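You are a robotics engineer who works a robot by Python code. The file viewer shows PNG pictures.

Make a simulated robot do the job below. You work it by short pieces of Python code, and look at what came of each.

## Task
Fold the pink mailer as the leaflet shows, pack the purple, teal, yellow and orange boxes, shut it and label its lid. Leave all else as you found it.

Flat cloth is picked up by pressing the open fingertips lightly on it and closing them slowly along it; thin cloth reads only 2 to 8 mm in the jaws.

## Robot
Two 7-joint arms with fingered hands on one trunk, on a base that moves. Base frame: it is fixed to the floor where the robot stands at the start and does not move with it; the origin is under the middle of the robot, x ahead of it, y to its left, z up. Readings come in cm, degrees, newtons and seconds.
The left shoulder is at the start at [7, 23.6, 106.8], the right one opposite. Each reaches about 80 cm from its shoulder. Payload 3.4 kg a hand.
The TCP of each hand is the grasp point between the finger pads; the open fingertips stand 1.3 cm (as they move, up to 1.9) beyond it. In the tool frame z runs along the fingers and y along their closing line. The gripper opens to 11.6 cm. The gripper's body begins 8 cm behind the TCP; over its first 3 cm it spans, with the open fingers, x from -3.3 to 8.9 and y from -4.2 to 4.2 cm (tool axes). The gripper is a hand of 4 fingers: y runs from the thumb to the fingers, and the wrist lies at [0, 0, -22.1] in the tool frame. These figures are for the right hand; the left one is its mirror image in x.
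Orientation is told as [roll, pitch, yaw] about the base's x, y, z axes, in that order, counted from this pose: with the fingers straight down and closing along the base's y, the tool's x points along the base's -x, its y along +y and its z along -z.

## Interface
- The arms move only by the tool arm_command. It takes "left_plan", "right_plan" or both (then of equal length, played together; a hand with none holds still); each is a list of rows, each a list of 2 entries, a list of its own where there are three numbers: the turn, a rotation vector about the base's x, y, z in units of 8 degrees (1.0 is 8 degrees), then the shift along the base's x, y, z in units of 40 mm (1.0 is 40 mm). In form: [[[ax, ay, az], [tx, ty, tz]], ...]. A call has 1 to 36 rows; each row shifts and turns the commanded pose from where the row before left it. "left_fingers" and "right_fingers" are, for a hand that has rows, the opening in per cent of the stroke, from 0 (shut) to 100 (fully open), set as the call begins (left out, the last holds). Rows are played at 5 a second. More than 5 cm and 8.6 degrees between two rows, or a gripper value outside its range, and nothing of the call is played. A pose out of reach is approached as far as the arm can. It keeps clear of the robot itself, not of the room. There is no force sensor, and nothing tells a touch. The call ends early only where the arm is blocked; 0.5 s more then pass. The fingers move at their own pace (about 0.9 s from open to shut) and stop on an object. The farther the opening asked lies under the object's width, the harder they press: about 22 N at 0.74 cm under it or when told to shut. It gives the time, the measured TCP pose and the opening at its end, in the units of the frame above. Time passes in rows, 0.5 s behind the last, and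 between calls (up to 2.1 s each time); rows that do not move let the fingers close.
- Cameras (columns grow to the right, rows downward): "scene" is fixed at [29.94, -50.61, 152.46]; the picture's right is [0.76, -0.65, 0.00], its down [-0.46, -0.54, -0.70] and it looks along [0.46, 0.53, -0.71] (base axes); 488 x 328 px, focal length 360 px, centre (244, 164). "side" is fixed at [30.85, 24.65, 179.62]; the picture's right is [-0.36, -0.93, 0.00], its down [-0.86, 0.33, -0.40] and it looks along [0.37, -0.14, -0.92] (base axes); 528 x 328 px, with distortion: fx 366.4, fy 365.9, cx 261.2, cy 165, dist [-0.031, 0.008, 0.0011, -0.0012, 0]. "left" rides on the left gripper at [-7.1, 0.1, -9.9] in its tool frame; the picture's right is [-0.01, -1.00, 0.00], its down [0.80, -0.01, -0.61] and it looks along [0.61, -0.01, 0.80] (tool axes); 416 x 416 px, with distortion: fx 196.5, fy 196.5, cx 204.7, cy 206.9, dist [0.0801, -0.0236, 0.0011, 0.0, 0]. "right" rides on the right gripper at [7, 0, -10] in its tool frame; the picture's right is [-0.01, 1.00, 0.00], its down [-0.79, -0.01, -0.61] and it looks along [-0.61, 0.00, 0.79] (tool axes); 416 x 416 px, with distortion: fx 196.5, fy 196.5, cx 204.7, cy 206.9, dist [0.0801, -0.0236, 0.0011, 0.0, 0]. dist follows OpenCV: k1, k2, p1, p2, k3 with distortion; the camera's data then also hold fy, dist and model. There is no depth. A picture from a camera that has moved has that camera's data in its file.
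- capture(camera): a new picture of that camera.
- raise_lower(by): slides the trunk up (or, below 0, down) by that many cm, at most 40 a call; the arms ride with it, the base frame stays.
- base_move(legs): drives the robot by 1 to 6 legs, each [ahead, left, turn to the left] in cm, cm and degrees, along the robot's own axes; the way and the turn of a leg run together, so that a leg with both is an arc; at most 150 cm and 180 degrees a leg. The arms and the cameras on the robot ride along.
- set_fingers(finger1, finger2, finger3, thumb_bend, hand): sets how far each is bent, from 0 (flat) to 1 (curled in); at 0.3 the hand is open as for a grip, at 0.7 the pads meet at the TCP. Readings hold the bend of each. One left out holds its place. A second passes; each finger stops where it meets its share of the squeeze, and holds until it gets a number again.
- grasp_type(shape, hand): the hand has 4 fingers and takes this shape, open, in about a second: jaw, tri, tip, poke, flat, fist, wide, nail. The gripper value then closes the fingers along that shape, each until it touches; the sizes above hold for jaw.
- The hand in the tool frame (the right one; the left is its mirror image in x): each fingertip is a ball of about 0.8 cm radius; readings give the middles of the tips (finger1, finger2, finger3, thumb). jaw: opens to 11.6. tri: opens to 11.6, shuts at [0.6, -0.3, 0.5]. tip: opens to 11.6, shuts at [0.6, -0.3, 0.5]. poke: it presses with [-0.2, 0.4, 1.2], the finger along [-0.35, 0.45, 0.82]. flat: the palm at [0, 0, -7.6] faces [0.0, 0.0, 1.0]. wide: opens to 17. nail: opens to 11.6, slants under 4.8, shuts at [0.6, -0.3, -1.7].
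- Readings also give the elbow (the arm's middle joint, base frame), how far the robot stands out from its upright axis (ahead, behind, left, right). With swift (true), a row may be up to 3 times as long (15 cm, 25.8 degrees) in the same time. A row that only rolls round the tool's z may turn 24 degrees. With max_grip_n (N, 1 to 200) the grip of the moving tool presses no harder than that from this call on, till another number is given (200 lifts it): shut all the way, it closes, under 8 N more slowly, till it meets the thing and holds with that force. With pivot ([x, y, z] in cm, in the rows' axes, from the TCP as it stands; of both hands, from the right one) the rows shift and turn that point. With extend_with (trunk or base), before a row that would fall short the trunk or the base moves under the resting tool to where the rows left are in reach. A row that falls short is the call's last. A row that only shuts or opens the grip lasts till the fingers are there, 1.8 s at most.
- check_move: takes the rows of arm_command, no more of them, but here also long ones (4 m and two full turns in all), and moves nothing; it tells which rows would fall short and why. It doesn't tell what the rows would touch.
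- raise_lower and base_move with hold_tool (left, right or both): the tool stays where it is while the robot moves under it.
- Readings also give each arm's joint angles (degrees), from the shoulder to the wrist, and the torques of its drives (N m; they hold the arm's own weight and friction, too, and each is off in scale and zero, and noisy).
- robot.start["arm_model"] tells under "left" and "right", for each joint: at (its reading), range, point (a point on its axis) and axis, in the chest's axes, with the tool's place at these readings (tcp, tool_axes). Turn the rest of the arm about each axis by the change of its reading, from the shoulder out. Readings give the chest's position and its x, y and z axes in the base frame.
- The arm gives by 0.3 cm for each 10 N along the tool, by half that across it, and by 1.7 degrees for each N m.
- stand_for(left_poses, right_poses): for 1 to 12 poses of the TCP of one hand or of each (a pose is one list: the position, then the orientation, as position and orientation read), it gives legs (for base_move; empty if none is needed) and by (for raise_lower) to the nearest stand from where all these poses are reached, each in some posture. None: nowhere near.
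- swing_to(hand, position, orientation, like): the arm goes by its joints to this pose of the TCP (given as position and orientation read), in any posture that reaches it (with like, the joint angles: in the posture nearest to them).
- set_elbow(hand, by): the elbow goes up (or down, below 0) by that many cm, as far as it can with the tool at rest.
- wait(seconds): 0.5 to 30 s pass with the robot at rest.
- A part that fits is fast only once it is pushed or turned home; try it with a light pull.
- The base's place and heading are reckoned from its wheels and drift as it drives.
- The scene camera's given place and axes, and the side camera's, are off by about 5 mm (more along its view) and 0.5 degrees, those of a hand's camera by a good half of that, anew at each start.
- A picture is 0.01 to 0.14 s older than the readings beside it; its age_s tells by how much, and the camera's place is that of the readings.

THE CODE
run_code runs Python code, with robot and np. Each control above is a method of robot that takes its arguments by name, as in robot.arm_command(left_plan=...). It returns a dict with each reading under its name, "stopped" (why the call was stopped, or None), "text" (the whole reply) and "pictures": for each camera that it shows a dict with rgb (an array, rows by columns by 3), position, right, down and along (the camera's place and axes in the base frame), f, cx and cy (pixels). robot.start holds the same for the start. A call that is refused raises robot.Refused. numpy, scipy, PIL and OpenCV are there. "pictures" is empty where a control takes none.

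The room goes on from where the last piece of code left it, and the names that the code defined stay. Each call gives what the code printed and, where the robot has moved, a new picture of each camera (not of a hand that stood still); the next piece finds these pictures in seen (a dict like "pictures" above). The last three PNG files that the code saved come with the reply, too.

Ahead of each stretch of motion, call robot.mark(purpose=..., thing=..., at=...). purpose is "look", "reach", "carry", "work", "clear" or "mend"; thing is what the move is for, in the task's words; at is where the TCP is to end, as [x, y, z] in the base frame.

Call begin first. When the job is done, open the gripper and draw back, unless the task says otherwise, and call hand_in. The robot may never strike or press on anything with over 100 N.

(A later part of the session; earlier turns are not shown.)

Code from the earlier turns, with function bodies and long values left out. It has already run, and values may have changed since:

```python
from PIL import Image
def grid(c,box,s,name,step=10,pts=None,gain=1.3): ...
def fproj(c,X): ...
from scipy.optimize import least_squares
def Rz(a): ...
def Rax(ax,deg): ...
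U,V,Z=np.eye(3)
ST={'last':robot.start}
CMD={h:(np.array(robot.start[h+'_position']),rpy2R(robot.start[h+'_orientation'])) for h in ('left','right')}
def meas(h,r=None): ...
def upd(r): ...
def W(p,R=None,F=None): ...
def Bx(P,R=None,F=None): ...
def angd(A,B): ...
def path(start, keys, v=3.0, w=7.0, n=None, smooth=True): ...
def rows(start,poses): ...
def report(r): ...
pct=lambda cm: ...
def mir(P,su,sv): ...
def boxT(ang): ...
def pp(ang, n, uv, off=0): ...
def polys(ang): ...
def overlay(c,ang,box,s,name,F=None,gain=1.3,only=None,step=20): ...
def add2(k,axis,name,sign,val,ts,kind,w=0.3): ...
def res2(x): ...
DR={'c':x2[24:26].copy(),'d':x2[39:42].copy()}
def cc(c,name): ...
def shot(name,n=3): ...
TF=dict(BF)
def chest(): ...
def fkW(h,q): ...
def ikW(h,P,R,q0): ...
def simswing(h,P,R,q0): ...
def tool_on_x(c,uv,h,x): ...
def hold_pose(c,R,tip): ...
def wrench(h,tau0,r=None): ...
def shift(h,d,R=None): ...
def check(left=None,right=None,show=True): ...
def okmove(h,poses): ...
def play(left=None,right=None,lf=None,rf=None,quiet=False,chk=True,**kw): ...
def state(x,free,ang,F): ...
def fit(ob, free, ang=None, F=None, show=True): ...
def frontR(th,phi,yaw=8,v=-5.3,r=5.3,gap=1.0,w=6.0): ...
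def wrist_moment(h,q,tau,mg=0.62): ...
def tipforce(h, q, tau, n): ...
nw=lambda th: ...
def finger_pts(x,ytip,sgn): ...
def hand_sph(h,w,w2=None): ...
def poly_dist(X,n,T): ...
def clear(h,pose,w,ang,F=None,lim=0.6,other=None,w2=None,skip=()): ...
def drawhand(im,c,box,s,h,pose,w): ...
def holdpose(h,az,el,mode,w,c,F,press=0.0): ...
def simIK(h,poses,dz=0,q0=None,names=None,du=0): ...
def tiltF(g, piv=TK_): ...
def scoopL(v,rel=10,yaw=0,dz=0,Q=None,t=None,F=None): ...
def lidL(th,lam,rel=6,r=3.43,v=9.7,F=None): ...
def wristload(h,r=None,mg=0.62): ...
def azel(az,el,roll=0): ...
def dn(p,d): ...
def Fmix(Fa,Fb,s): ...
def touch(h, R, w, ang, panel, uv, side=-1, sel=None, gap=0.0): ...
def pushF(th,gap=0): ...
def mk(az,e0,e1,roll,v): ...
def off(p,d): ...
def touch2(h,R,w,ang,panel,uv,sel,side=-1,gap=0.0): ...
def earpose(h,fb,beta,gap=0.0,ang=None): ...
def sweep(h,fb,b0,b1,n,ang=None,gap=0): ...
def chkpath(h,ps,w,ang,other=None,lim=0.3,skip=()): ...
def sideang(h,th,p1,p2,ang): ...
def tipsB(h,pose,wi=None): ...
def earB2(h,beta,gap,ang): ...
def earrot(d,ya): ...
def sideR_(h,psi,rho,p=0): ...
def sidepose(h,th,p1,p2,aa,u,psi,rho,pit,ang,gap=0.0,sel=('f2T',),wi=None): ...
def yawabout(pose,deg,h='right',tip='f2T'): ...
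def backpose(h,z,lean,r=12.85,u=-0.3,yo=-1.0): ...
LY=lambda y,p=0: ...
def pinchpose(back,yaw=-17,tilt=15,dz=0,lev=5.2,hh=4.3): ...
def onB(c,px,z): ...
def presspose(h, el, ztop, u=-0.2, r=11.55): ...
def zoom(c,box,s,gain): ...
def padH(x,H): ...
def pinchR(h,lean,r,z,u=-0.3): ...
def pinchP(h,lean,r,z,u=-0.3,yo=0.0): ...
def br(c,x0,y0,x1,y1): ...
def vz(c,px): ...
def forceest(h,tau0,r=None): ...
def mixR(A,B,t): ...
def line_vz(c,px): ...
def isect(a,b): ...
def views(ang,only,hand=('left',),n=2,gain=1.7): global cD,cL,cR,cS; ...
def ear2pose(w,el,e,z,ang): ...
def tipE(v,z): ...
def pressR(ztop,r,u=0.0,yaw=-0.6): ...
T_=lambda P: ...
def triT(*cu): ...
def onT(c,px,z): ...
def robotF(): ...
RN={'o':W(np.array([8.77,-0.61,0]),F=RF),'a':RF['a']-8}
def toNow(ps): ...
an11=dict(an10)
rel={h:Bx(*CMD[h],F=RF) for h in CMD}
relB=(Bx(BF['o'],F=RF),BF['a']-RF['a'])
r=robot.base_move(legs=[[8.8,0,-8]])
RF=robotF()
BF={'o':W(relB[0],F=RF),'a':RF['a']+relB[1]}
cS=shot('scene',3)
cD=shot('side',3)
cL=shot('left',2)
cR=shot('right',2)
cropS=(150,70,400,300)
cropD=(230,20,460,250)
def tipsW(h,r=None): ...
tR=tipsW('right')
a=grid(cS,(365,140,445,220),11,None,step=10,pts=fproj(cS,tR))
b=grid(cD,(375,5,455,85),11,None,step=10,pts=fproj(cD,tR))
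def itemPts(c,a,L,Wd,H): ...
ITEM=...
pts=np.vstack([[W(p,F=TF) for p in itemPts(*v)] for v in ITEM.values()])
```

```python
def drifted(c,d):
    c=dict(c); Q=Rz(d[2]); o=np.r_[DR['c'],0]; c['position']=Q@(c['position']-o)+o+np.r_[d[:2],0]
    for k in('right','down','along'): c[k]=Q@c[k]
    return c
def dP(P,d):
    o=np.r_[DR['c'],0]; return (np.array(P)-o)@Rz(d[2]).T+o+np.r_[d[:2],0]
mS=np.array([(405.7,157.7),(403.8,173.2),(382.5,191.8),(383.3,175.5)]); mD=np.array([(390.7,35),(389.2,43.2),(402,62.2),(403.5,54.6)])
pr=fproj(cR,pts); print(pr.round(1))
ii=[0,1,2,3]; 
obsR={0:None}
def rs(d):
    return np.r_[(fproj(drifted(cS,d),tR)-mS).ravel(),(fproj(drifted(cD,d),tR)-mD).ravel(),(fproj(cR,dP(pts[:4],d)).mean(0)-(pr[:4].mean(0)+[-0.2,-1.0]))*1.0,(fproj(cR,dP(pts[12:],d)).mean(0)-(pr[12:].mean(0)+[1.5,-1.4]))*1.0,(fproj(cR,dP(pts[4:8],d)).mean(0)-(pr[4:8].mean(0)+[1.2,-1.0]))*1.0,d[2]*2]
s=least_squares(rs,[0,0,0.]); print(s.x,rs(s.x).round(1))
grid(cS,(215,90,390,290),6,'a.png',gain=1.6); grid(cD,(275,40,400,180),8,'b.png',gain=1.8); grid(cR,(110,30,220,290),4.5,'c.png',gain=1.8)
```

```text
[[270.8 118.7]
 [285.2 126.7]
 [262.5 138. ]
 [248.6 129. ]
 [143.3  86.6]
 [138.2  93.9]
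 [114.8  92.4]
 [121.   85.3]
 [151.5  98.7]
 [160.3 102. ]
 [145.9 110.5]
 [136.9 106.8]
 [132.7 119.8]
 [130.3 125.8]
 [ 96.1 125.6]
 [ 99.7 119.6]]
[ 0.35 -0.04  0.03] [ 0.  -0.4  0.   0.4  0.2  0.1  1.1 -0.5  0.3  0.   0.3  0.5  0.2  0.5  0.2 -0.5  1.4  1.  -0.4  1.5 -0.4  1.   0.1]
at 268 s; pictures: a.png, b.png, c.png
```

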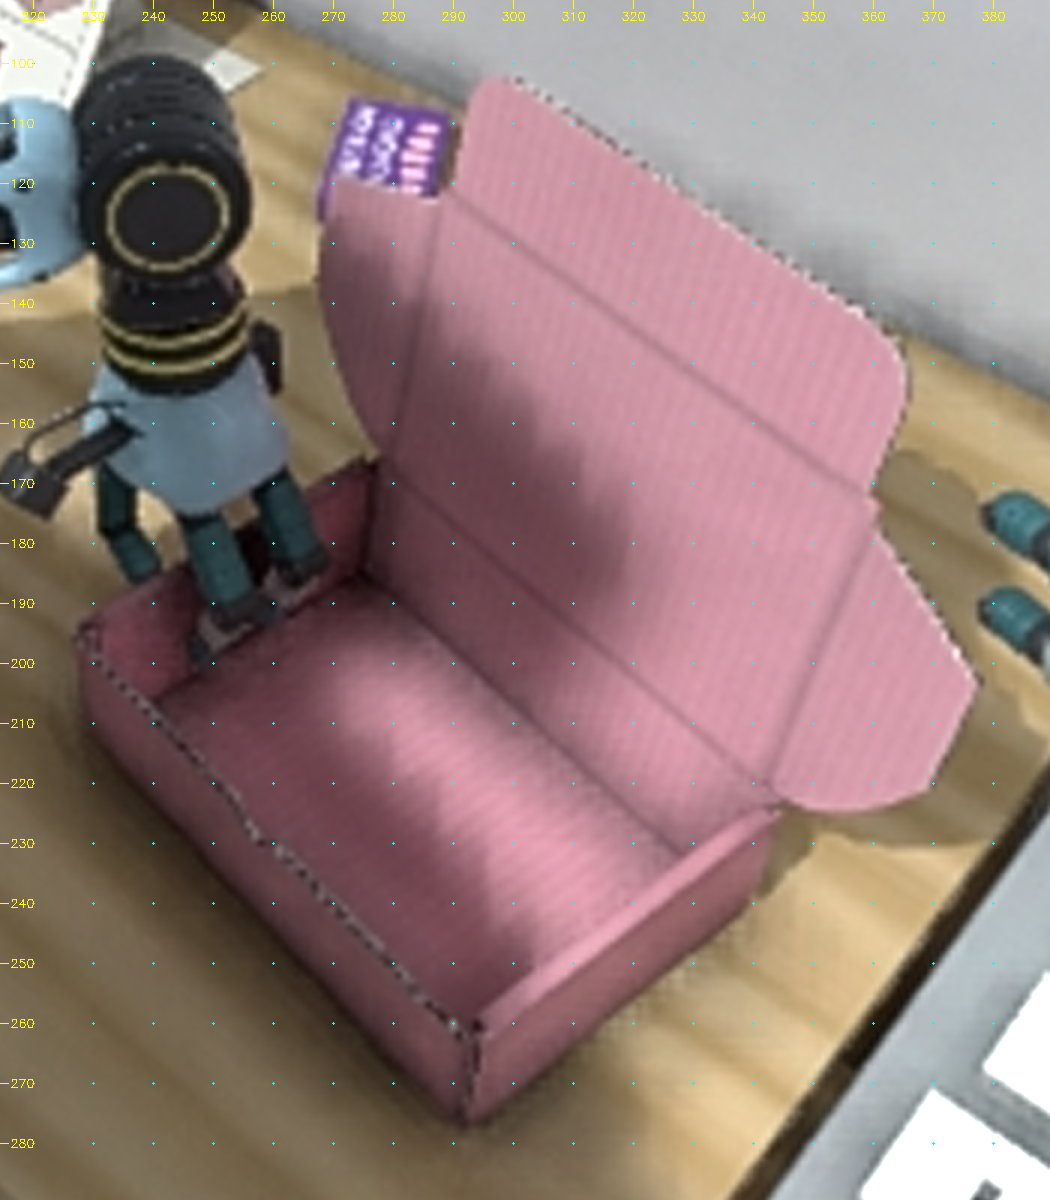

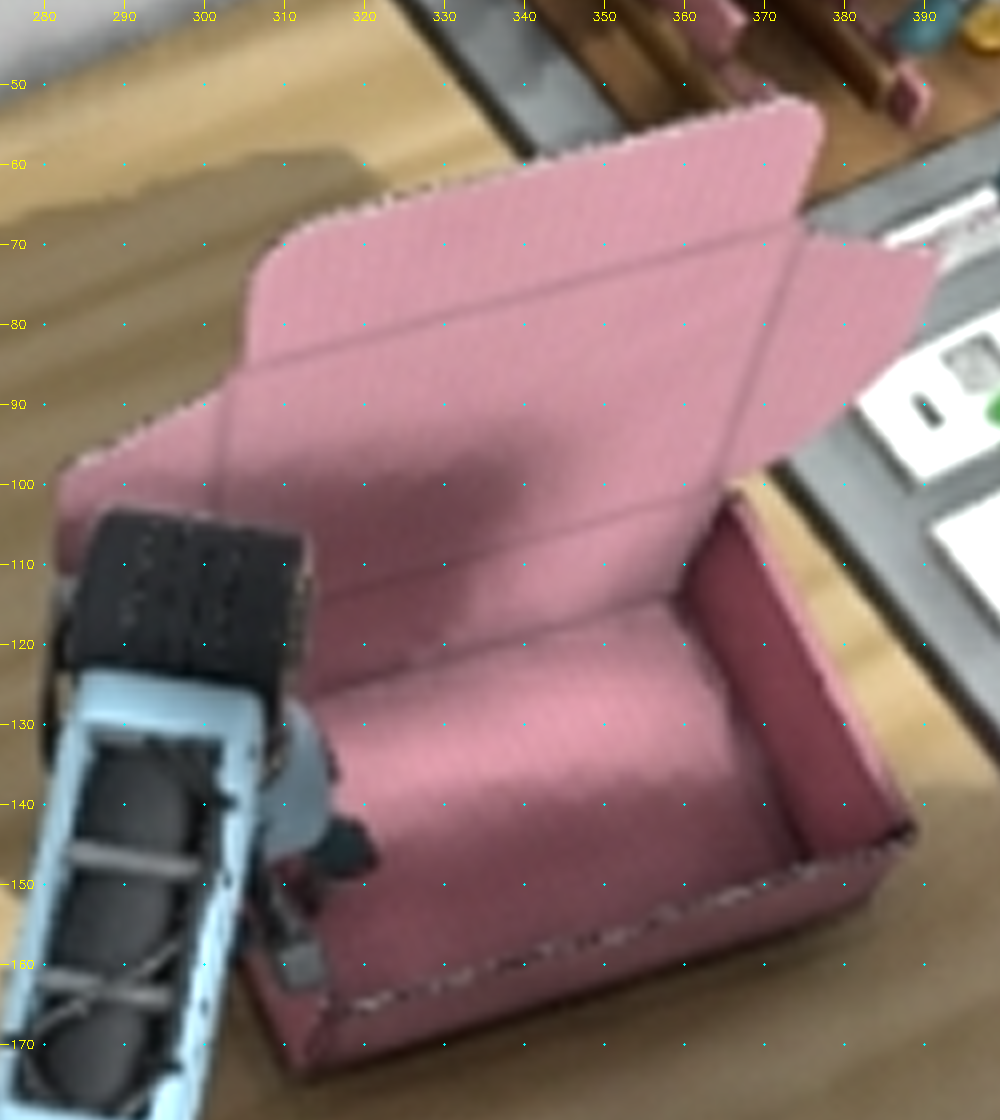

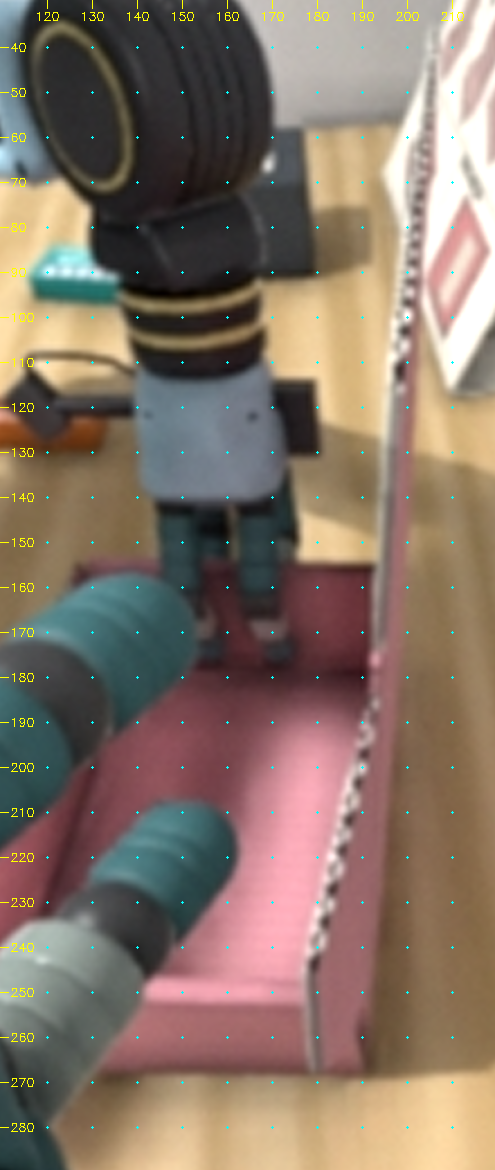

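```python
dd=np.array([0.33,0.0,0.0])
DR['d']=DR['d']+dd; TF={'o':dP(TF['o'],dd),'a':TF['a']+dd[2]}
cS=drifted(cS,dd); cD=drifted(cD,dd)
ob=[(cS,'dustR',(26.9,-16.8),(377.3,203.2)),(cS,'tuck',(29.71,-10.3),(359,172)),(cS,'tuck',(29.71,10.3),(290.2,121.8)),(cS,'lid',(14.62,-10.76),(342.6,220.8)),(cS,'lid',(14.62,10.76),(279.3,166.8)),
(cS,'dustL',(26.9,16.8),(270.5,119.5)),(cS,'front',(-14.62,11.54),(228.5,195.5)),(cS,'front',(-14.62,-11.54),(293.5,262.5)),(cS,'base',(-7.8,-11.92),(292.5,277)),
(cD,'dustR',(26.9,-16.8),(392.4,71.3)),(cD,'tuck',(29.71,-10.3),(374.2,66.8)),(cD,'tuck',(29.71,10.3),(305,85.7)),(cD,'dustL',(26.9,16.8),(282,98.5)),(cD,'lid',(14.62,-10.76),(364,100.5)),(cD,'front',(-14.62,-11.54),(388.3,143.8)),(cD,'base',(-7.8,11.92),(312,173)),
(cR,'dustR',(26.9,-16.8),(178.3,243)),(cR,'tuck',(29.71,-10.3),(193.3,175)),(cR,'base',(7.8,-11.92),(191,267.5)),(cR,'tuck',(36.12,8.6),(205.5,37))]
an12,BF=fit(ob,['du','dv','yaw','back','front','lid'],ang=an11,F=BF)
print(BF,Bx(BF['o'],F=RF),Bx(BF['o'],F=TF))
report(ST['last'])
only=['base','front','back','lid','tuck','dustL','dustR','sideL','sideR']
a=overlay(cS,an12,cropS,4,None,only=only); b=overlay(cD,an12,cropD,4,None,only=only)
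Image.fromarray(np.hstack([a,b])).save('a.png')
overlay(cR,an12,(90,20,230,290),4,'c.png',only=only,gain=1.7)
overlay(cL,an12,(0,0,416,416),2.2,'b.png',only=only+['innerL'],gain=1.7)
```

```text
{'du': (0.03, 0.21), 'dv': (1.22, 0.09), 'yaw': (-3.49, 0.33), 'back': (88.74, 2.31), 'front': (86.31, 2.26), 'lid': (-3.71, 2.76)} res [ 3.  -0.9 -0.4  0.9 -0.7 -0.2 -1.3  0.2 -0.1  0.5 -0.5 -1.9 -0.3 -1.4 -1.  -0.8 -0.8  0.6 -0.1 -2.2 -0.1  0.8 -0.4  0.  -0.4 -0.1 -0.3  0.6 -0.2  0.1 -0.9
  0.6  6.8  6.8 -1.4  2.   1.1  3.3 -0.2 -2.5]
{'o': array([ 72.7 , -17.34,  76.07]), 'a': np.float64(-3.2944299377458917)} [47.03  1.22  0.  ] [11.47 -5.66  0.  ]
t 267.7 stopped None
left box [-1.08 12.76  2.62] z [ 0.   -0.14 -0.99] y [ 0.04 -0.99  0.14] err [-0.19  0.4  -0.02] 0.4 open 0.64 q [ 26.  23. -37.  88.  40. -92. -57.] elb [-28.  30.  24.] tau [9.67, 0.05, 2.76, 5.05, 0.32, 0.04, 0.08]
right box [ 10.63 -16.95  26.07] z [-0.06  0.96 -0.26] y [ 1.    0.06 -0.01] err [ 0.12 -0.34  0.07] 0.5 open 5.45 q [  85.   45. -111.   59.    0.   73.  161.] elb [-16. -43.  43.] tau [18.39, 0.37, 7.65, -0.29, 0.63, 0.23, 0.0]
at 268 s; pictures: a.png, c.png, b.png
```

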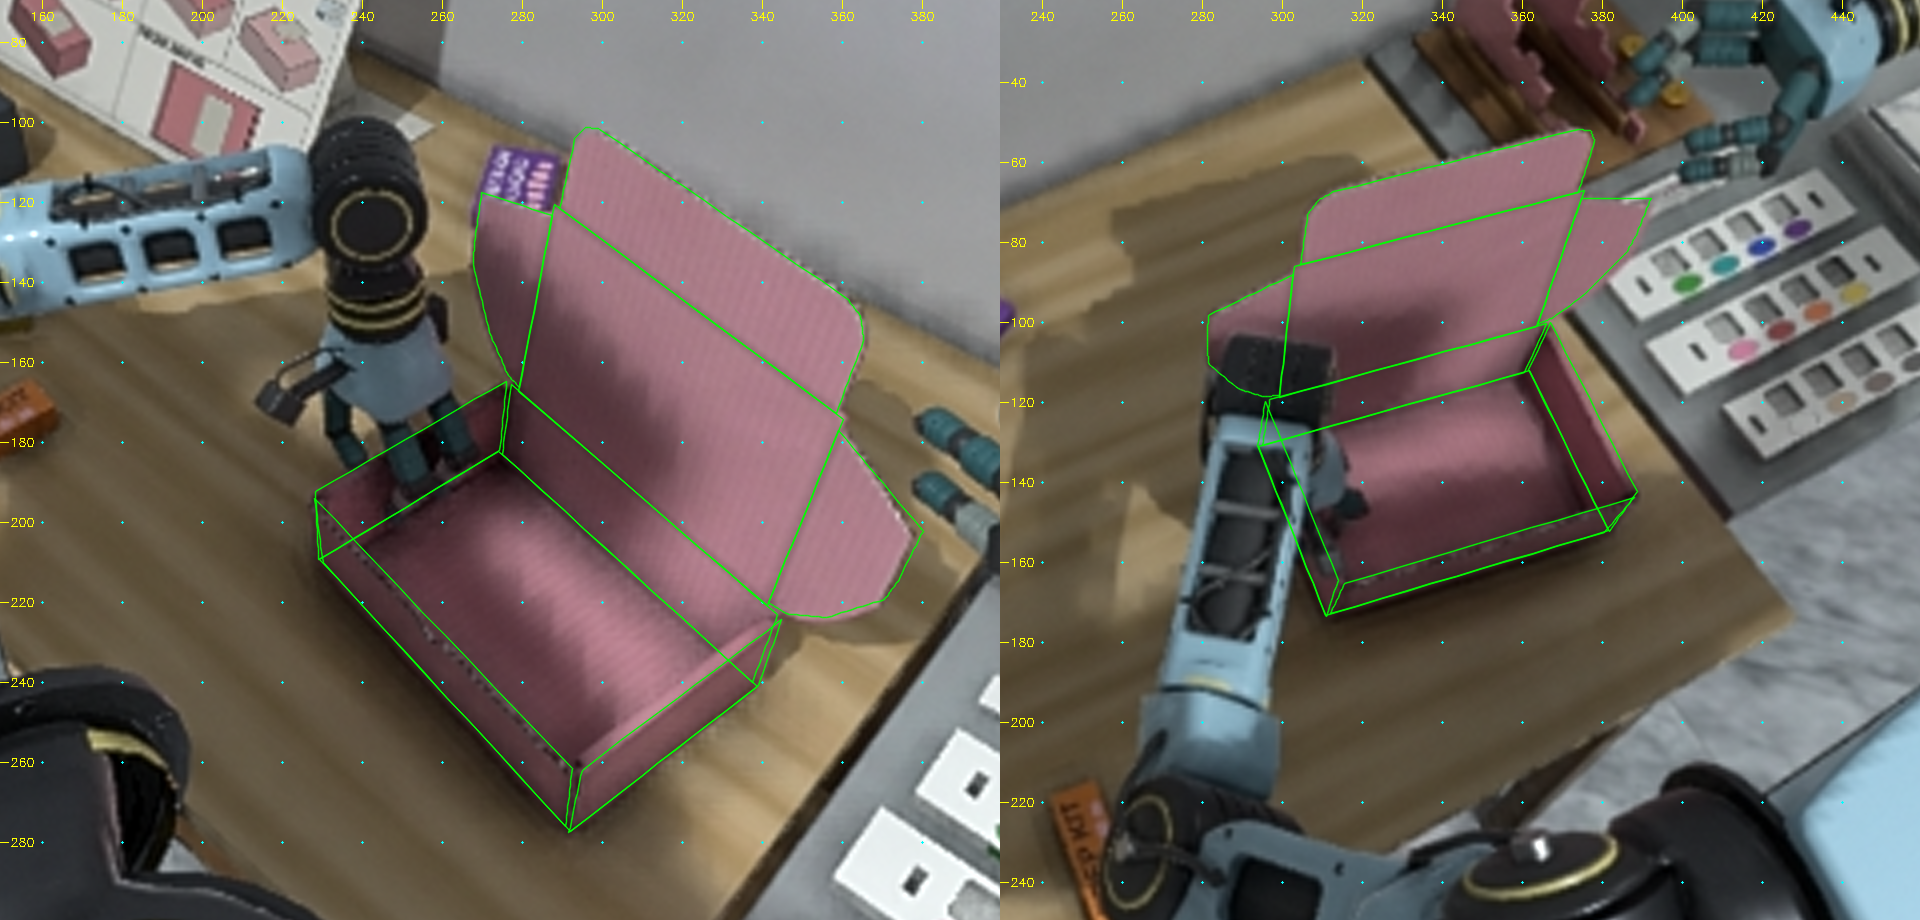

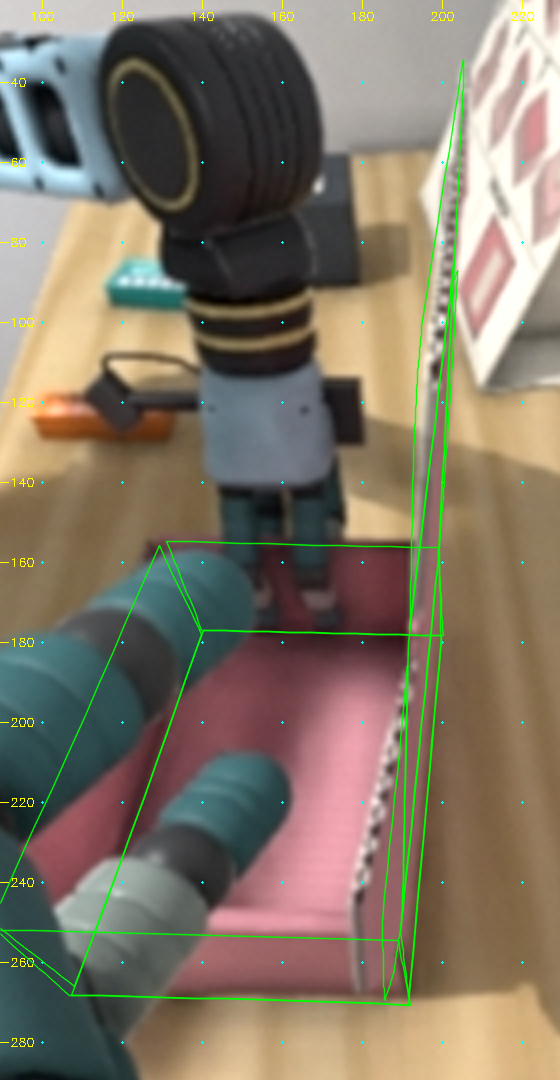

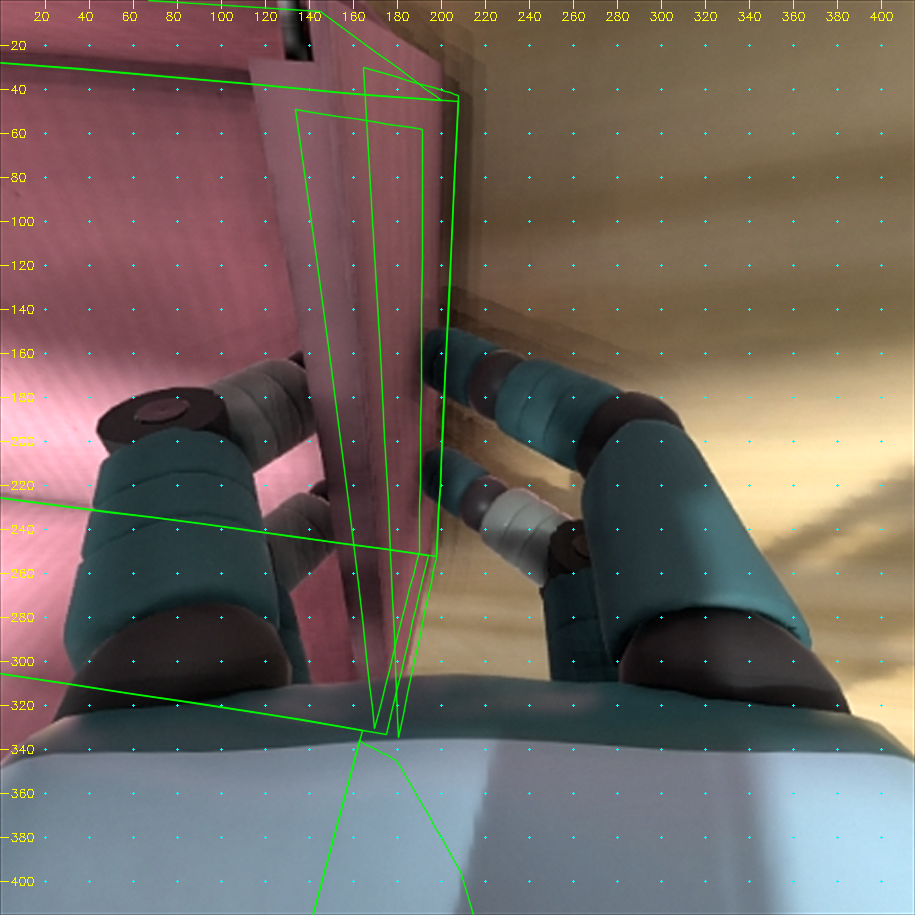

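```python
ob2=ob+[(cL,'sideL',((-7.8,18.87),(7.8,18.87)),[(151,100),(165,220)]),(cL,'sideL',((-7.8,12.03),(7.8,12.03)),[(199,60),(197,130),(192,250)]),
(cR,'sideL',(-7.8,18.87),(126.5,155.5)),(cR,'sideL',(7.8,18.87),(194,155.5)),(cR,'tuck',((29.71,-10.3),(34.6,-10.2)),[(194.5,150),(196.7,120)]),(cR,'tuck',((36.12,-8.6),(36.12,8.6)),[(200,90),(203,60)])]
an12,BF=fit(ob2,['du','dv','yaw','back','front','lid','dustR','dustL','tuck'],ang=an12,F=BF)
print(BF,Bx(BF['o'],F=RF),Bx(BF['o'],F=TF))
an13,BF2=fit(ob2,['du','dv','yaw','dz','pitch','roll','back','front','lid','dustR','dustL','tuck'],ang=an12,F=BF)
overlay(cR,an12,(90,20,230,290),4,'c.png',only=only,gain=1.7)
overlay(cL,an12,(0,0,416,416),2.2,'b.png',only=only+['innerL'],gain=1.7)
P=polys(an12); print(P['tuck'].round(2),P['dustR'].round(2))
```

```text
{'du': (-0.46, 0.15), 'dv': (-0.31, 0.04), 'yaw': (1.2, 0.26), 'back': (84.06, 2.05), 'front': (89.16, 2.01), 'lid': (1.54, 2.72), 'dustR': (9.41, 1.32), 'dustL': (-3.13, 2.73), 'tuck': (-1.95, 1.55)} res [ 1.2  0.6  0.5  0.9 -1.2  0.5  0.1 -0.1 -0.1  1.1 -0.3 -1.4 -0.3  0.5  1.1  0.5  0.   2.7  1.1 -0.6 -0.   0.2  0.3  0.7  0.  -0.  -0.3 -0.3  1.1 -0.8  1.4
  2.2 -0.5  6.8  0.3  3.  -0.1  4.  -0.7 -1.9  0.8  1.5 -0.9  0.3  4.2  1.   0.6  2.   1.2 -0.9 -0.6  0.1  0.3]
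{'o': array([ 72.22, -17.63,  76.07]), 'a': np.float64(-2.0917174119880952)} [46.56  0.94  0.  ] [10.96 -5.88  0.  ]
{'du': (0.0, 0.16), 'dv': (-0.01, 0.06), 'yaw': (-0.28, 0.26), 'dz': (0.26, 0.08), 'pitch': (0.59, 0.81), 'roll': (-0.4, 0.27), 'back': (85.18, 2.24), 'front': (87.22, 2.4), 'lid': (0.68, 2.85), 'dustR': (8.74, 1.45), 'dustL': (-2.29, 2.81), 'tuck': (-1.89, 1.47)} res [ 1.3 -0.5  0.3 -0.1 -1.3 -0.1 -0.1 -0.5 -0.1  0.8 -0.6 -1.8 -0.9 -0.2  0.3 -0.2 -0.1  1.9  1.2 -1.2 -0.1 -0.2 -0.1  0.4 -0.2 -0.1  0.  -0.5  1.6 -0.7  1.3
  1.7 -0.8  4.6 -0.   0.4 -0.5  3.8  0.  -3.4  0.2  0.9 -1.2 -0.   3.6  1.3 -0.6  2.5  0.9 -0.5 -0.3  0.3  0.2]
[[  9.58 -10.3   21.93]
 [ 10.12 -10.2   26.79]
 [ 10.24  -9.6   27.88]
 [ 10.29  -8.6   28.3 ]
 [ 10.29   8.6   28.3 ]
 [ 10.24   9.6   27.88]
 [ 10.12  10.2   26.79]
 [  9.58  10.3   21.93]] [[  8.44 -10.76   7.16]
 [  8.26 -11.98   7.48]
 [  8.05 -14.15   9.5 ]
 [  7.98 -16.52  13.62]
 [  8.08 -16.72  15.31]
 [  8.38 -16.72  19.2 ]
 [  9.51 -10.76  21.12]]
at 268 s; pictures: c.png, b.png
```

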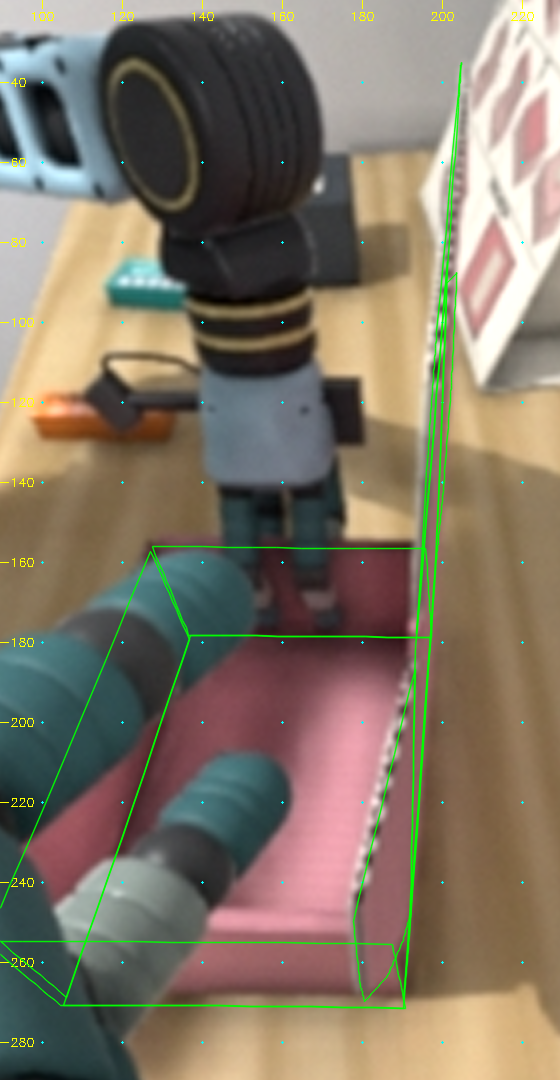

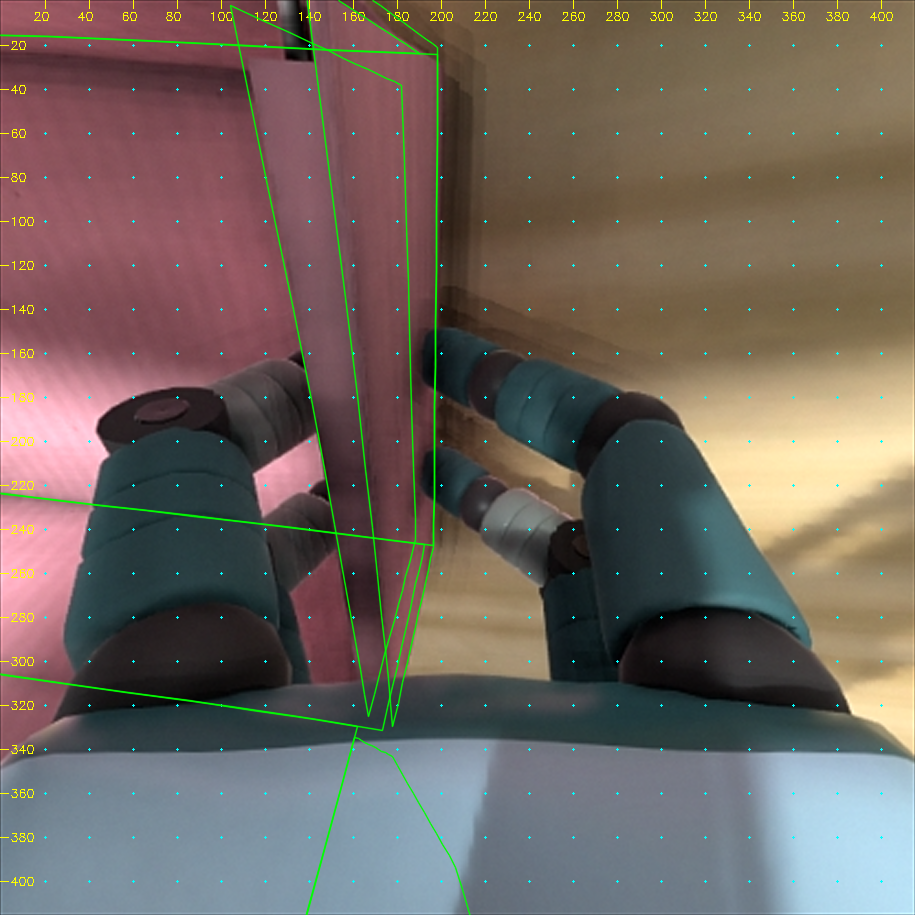

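```python
an12['front']=86
Ck=np.array([9.6,0,21.95]); lean0=6.0
def tuckpose(th,back=0,vv=-6.8,h=3.55):
    Q=Rax(V,lean0-th); R=Q@azel(90,15,90); p=Ck+Q@np.array([0,vv,h])-back*R[:,2]
    return W(p,R)
pA=path(CMD['right'],[(*tuckpose(0,5.5),3.0),(*tuckpose(0),2.2)])
print(len(pA)); chkpath('right',pA,5.5,an12,other=(CMD['left'],0.65),lim=0.8)
pB=[tuckpose(t) for t in np.linspace(0,95,14)[1:]]
for t,p in zip(np.linspace(0,95,14)[1:],pB):
    print(round(t),clear('right',p,0.2,dict(an12,tuck=t),lim=1.0,other=(CMD['left'],0.65),skip=('tuck',)))
print(okmove('right',pA+pB))
simIK('right',[tuckpose(0),tuckpose(45),tuckpose(95)])
print(robot.start['arm_model']['right'] if False else [j.get('range') for j in robot.start['arm_model']['right']['joints']] if 'joints' in robot.start['arm_model']['right'] else robot.start['arm_model']['right'].keys())
```

```text
5
7 {'lid': ('f3T', 0.9)}
15 {'lid': ('f3T', 0.9)}
22 {'lid': ('f3T', 0.9)}
29 {'lid': ('f3T', 0.9)}
37 {'lid': ('f3T', 0.9)}
44 {'lid': ('f3T', 0.9)}
51 {'lid': ('f3T', 0.9)}
58 {'lid': ('f3T', 0.9)}
66 {'lid': ('f3T', 0.9)}
73 {'lid': ('f3T', 0.9)}
80 {'lid': ('f3T', 0.8)}
88 {'lid': ('f3T', 0.7)}
95 {'lid': ('f3T', 0.6)}
ok
right 0 err 0.0 0.0 q [  93.   35. -125.   67.   16.   59.  161.] elb [-10. -42.  45.] wr [ 17. -35.  31.]
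right 1 err 0.0 0.0 q [ 75.  51. -99.  88.  -2.  38. 121.] elb [-16. -47.  40.] wr [ 10. -34.  29.]
right 2 err 0.0 0.0 q [ 42.  49. -67.  88.  -9.  39.  65.] elb [-20. -46.  32.] wr [  6. -34.  22.]
dict_keys(['at', 'range', 'point', 'axis', 'slides', 'tcp', 'tool_axes', '_ax', '_pt', '_rg', '_R'])
at 268 s; pictures: scene, side
```

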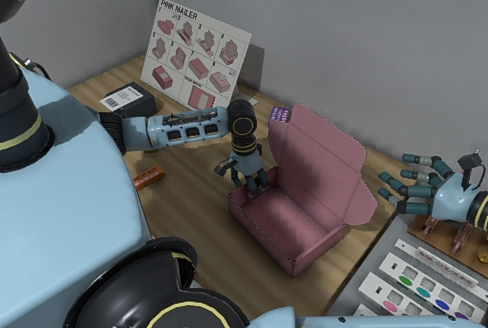

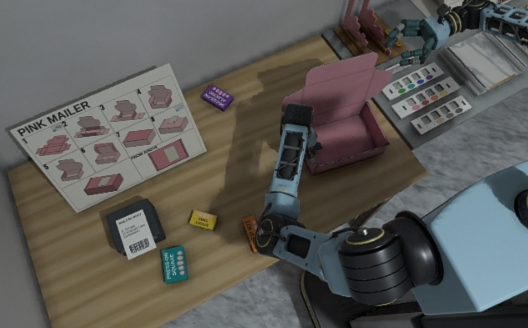

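```python
robot.mark(purpose='reach',thing="lid's front tuck",at=[float(x) for x in tuckpose(0)[0].round(1)])
pL=path(CMD['left'],[(CMD['left'][0]-0.55*Z,CMD['left'][1])],n=3)
r=play(left=pL,right=pA,rf=pct(4.0))
cR=shot('right',2); overlay(cR,an12,(100,0,320,300),3.4,'c.png',only=only,gain=1.6)
print(wristload('left',mg=0.85))
```

```text
t 269.9 stopped None
left box [-0.28 13.    2.42] z [-0.   -0.15 -0.99] y [ 0.02 -0.99  0.15] err [-0.11  0.32  0.33] 0.7 open 0.65 q [ 26.  23. -37.  88.  40. -92. -58.] elb [-27.  31.  24.] tau [6.19, 1.32, 1.19, 2.5, -0.41, 0.17, 0.03]
right box [ 9.88 -6.73 25.65] z [-0.02  0.97 -0.26] y [ 0.99 -0.   -0.11] err [-0.09  0.07  0.17] 0.3 open 4.0 q [  85.   39. -110.   68.    2.   57.  169.] elb [-16. -40.  43.] tau [20.01, -0.24, 8.51, -0.11, 0.57, 0.19, 0.03]
('lateral force on hand', array([-1.6, -1.7,  0.2]), 'roll moment', array([ 0.  , -0.  , -0.03]))
at 270 s; pictures: scene, right, side, c.png
```

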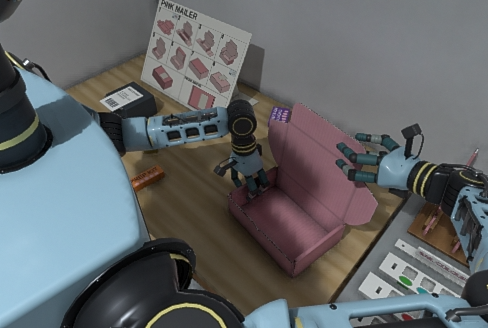

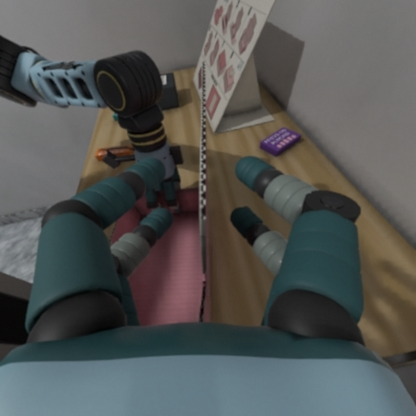

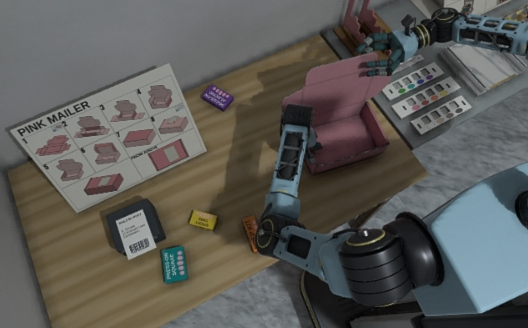

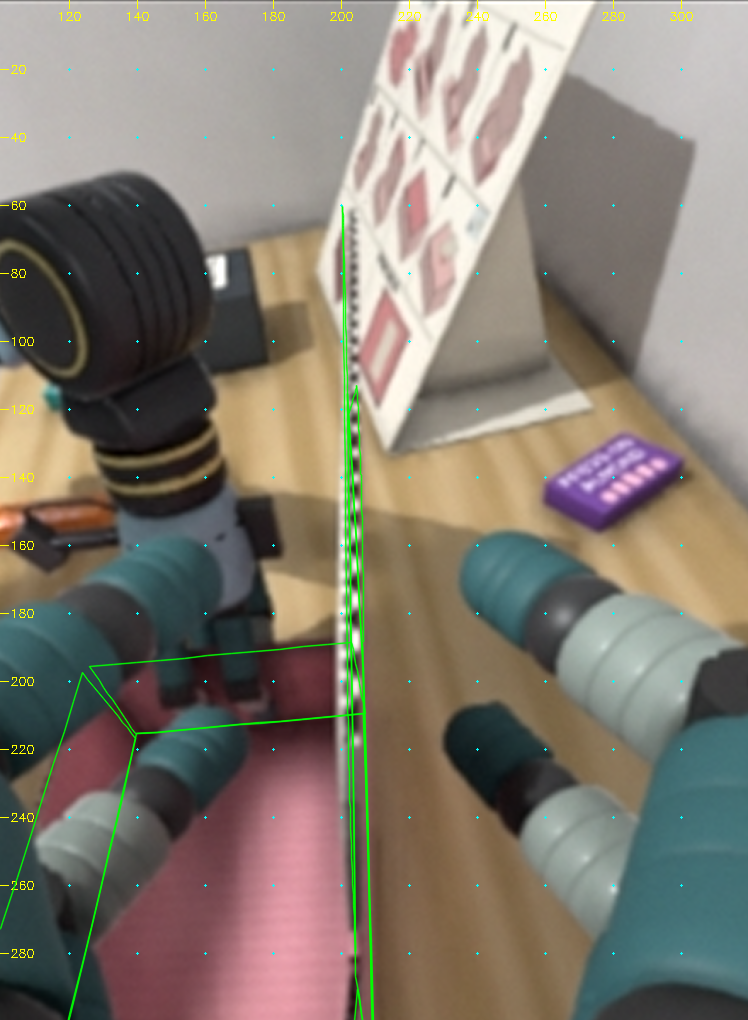

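```python
robot.mark(purpose='work',thing="lid's front tuck",at=[float(x) for x in tuckpose(95)[0].round(1)])
r=play(right=[CMD['right']]*3+pB,rf=0)
print(r['right_fingertips'])
cS=shot('scene',2); cD=shot('side',2); cR=shot('right',2)
an=dict(an12,tuck=95)
a=overlay(cS,an,cropS,4,None,only=only); b=overlay(cD,an,cropD,4,None,only=only)
Image.fromarray(np.hstack([a,b])).save('a.png')
overlay(cR,an,(0,0,416,416),2.4,'c.png',only=only,gain=1.6)
```

```text
t 274.9 stopped None
left box [-0.27 12.99  2.42] z [ 0.   -0.15 -0.99] y [ 0.02 -0.99  0.15] err [-0.1   0.31  0.33] 0.7 open 0.66 q [ 26.  22. -37.  88.  40. -92. -58.] elb [-27.  30.  23.] tau [6.12, 2.97, 1.13, 2.07, -0.57, -0.55, 0.11]
right box [ 5.98 -6.73 22.16] z [ 0.26  0.97 -0.01] y [ 0.03 -0.    1.  ] err [-0.07  0.07  0.15] 0.8 open 0.1 q [ 46.  50. -73.  89.  -4.  38.  62.] elb [-24. -45.  33.] tau [12.91, 8.75, 8.54, 0.1, 0.27, -0.23, -0.09]
[[1.85, 0.8, 0.41], [-1.91, 0.48, 0.46], [-1.89, -0.71, 0.45], [1.89, -0.51, 0.33]]
at 275 s; pictures: scene, right, side, a.png, c.png
```

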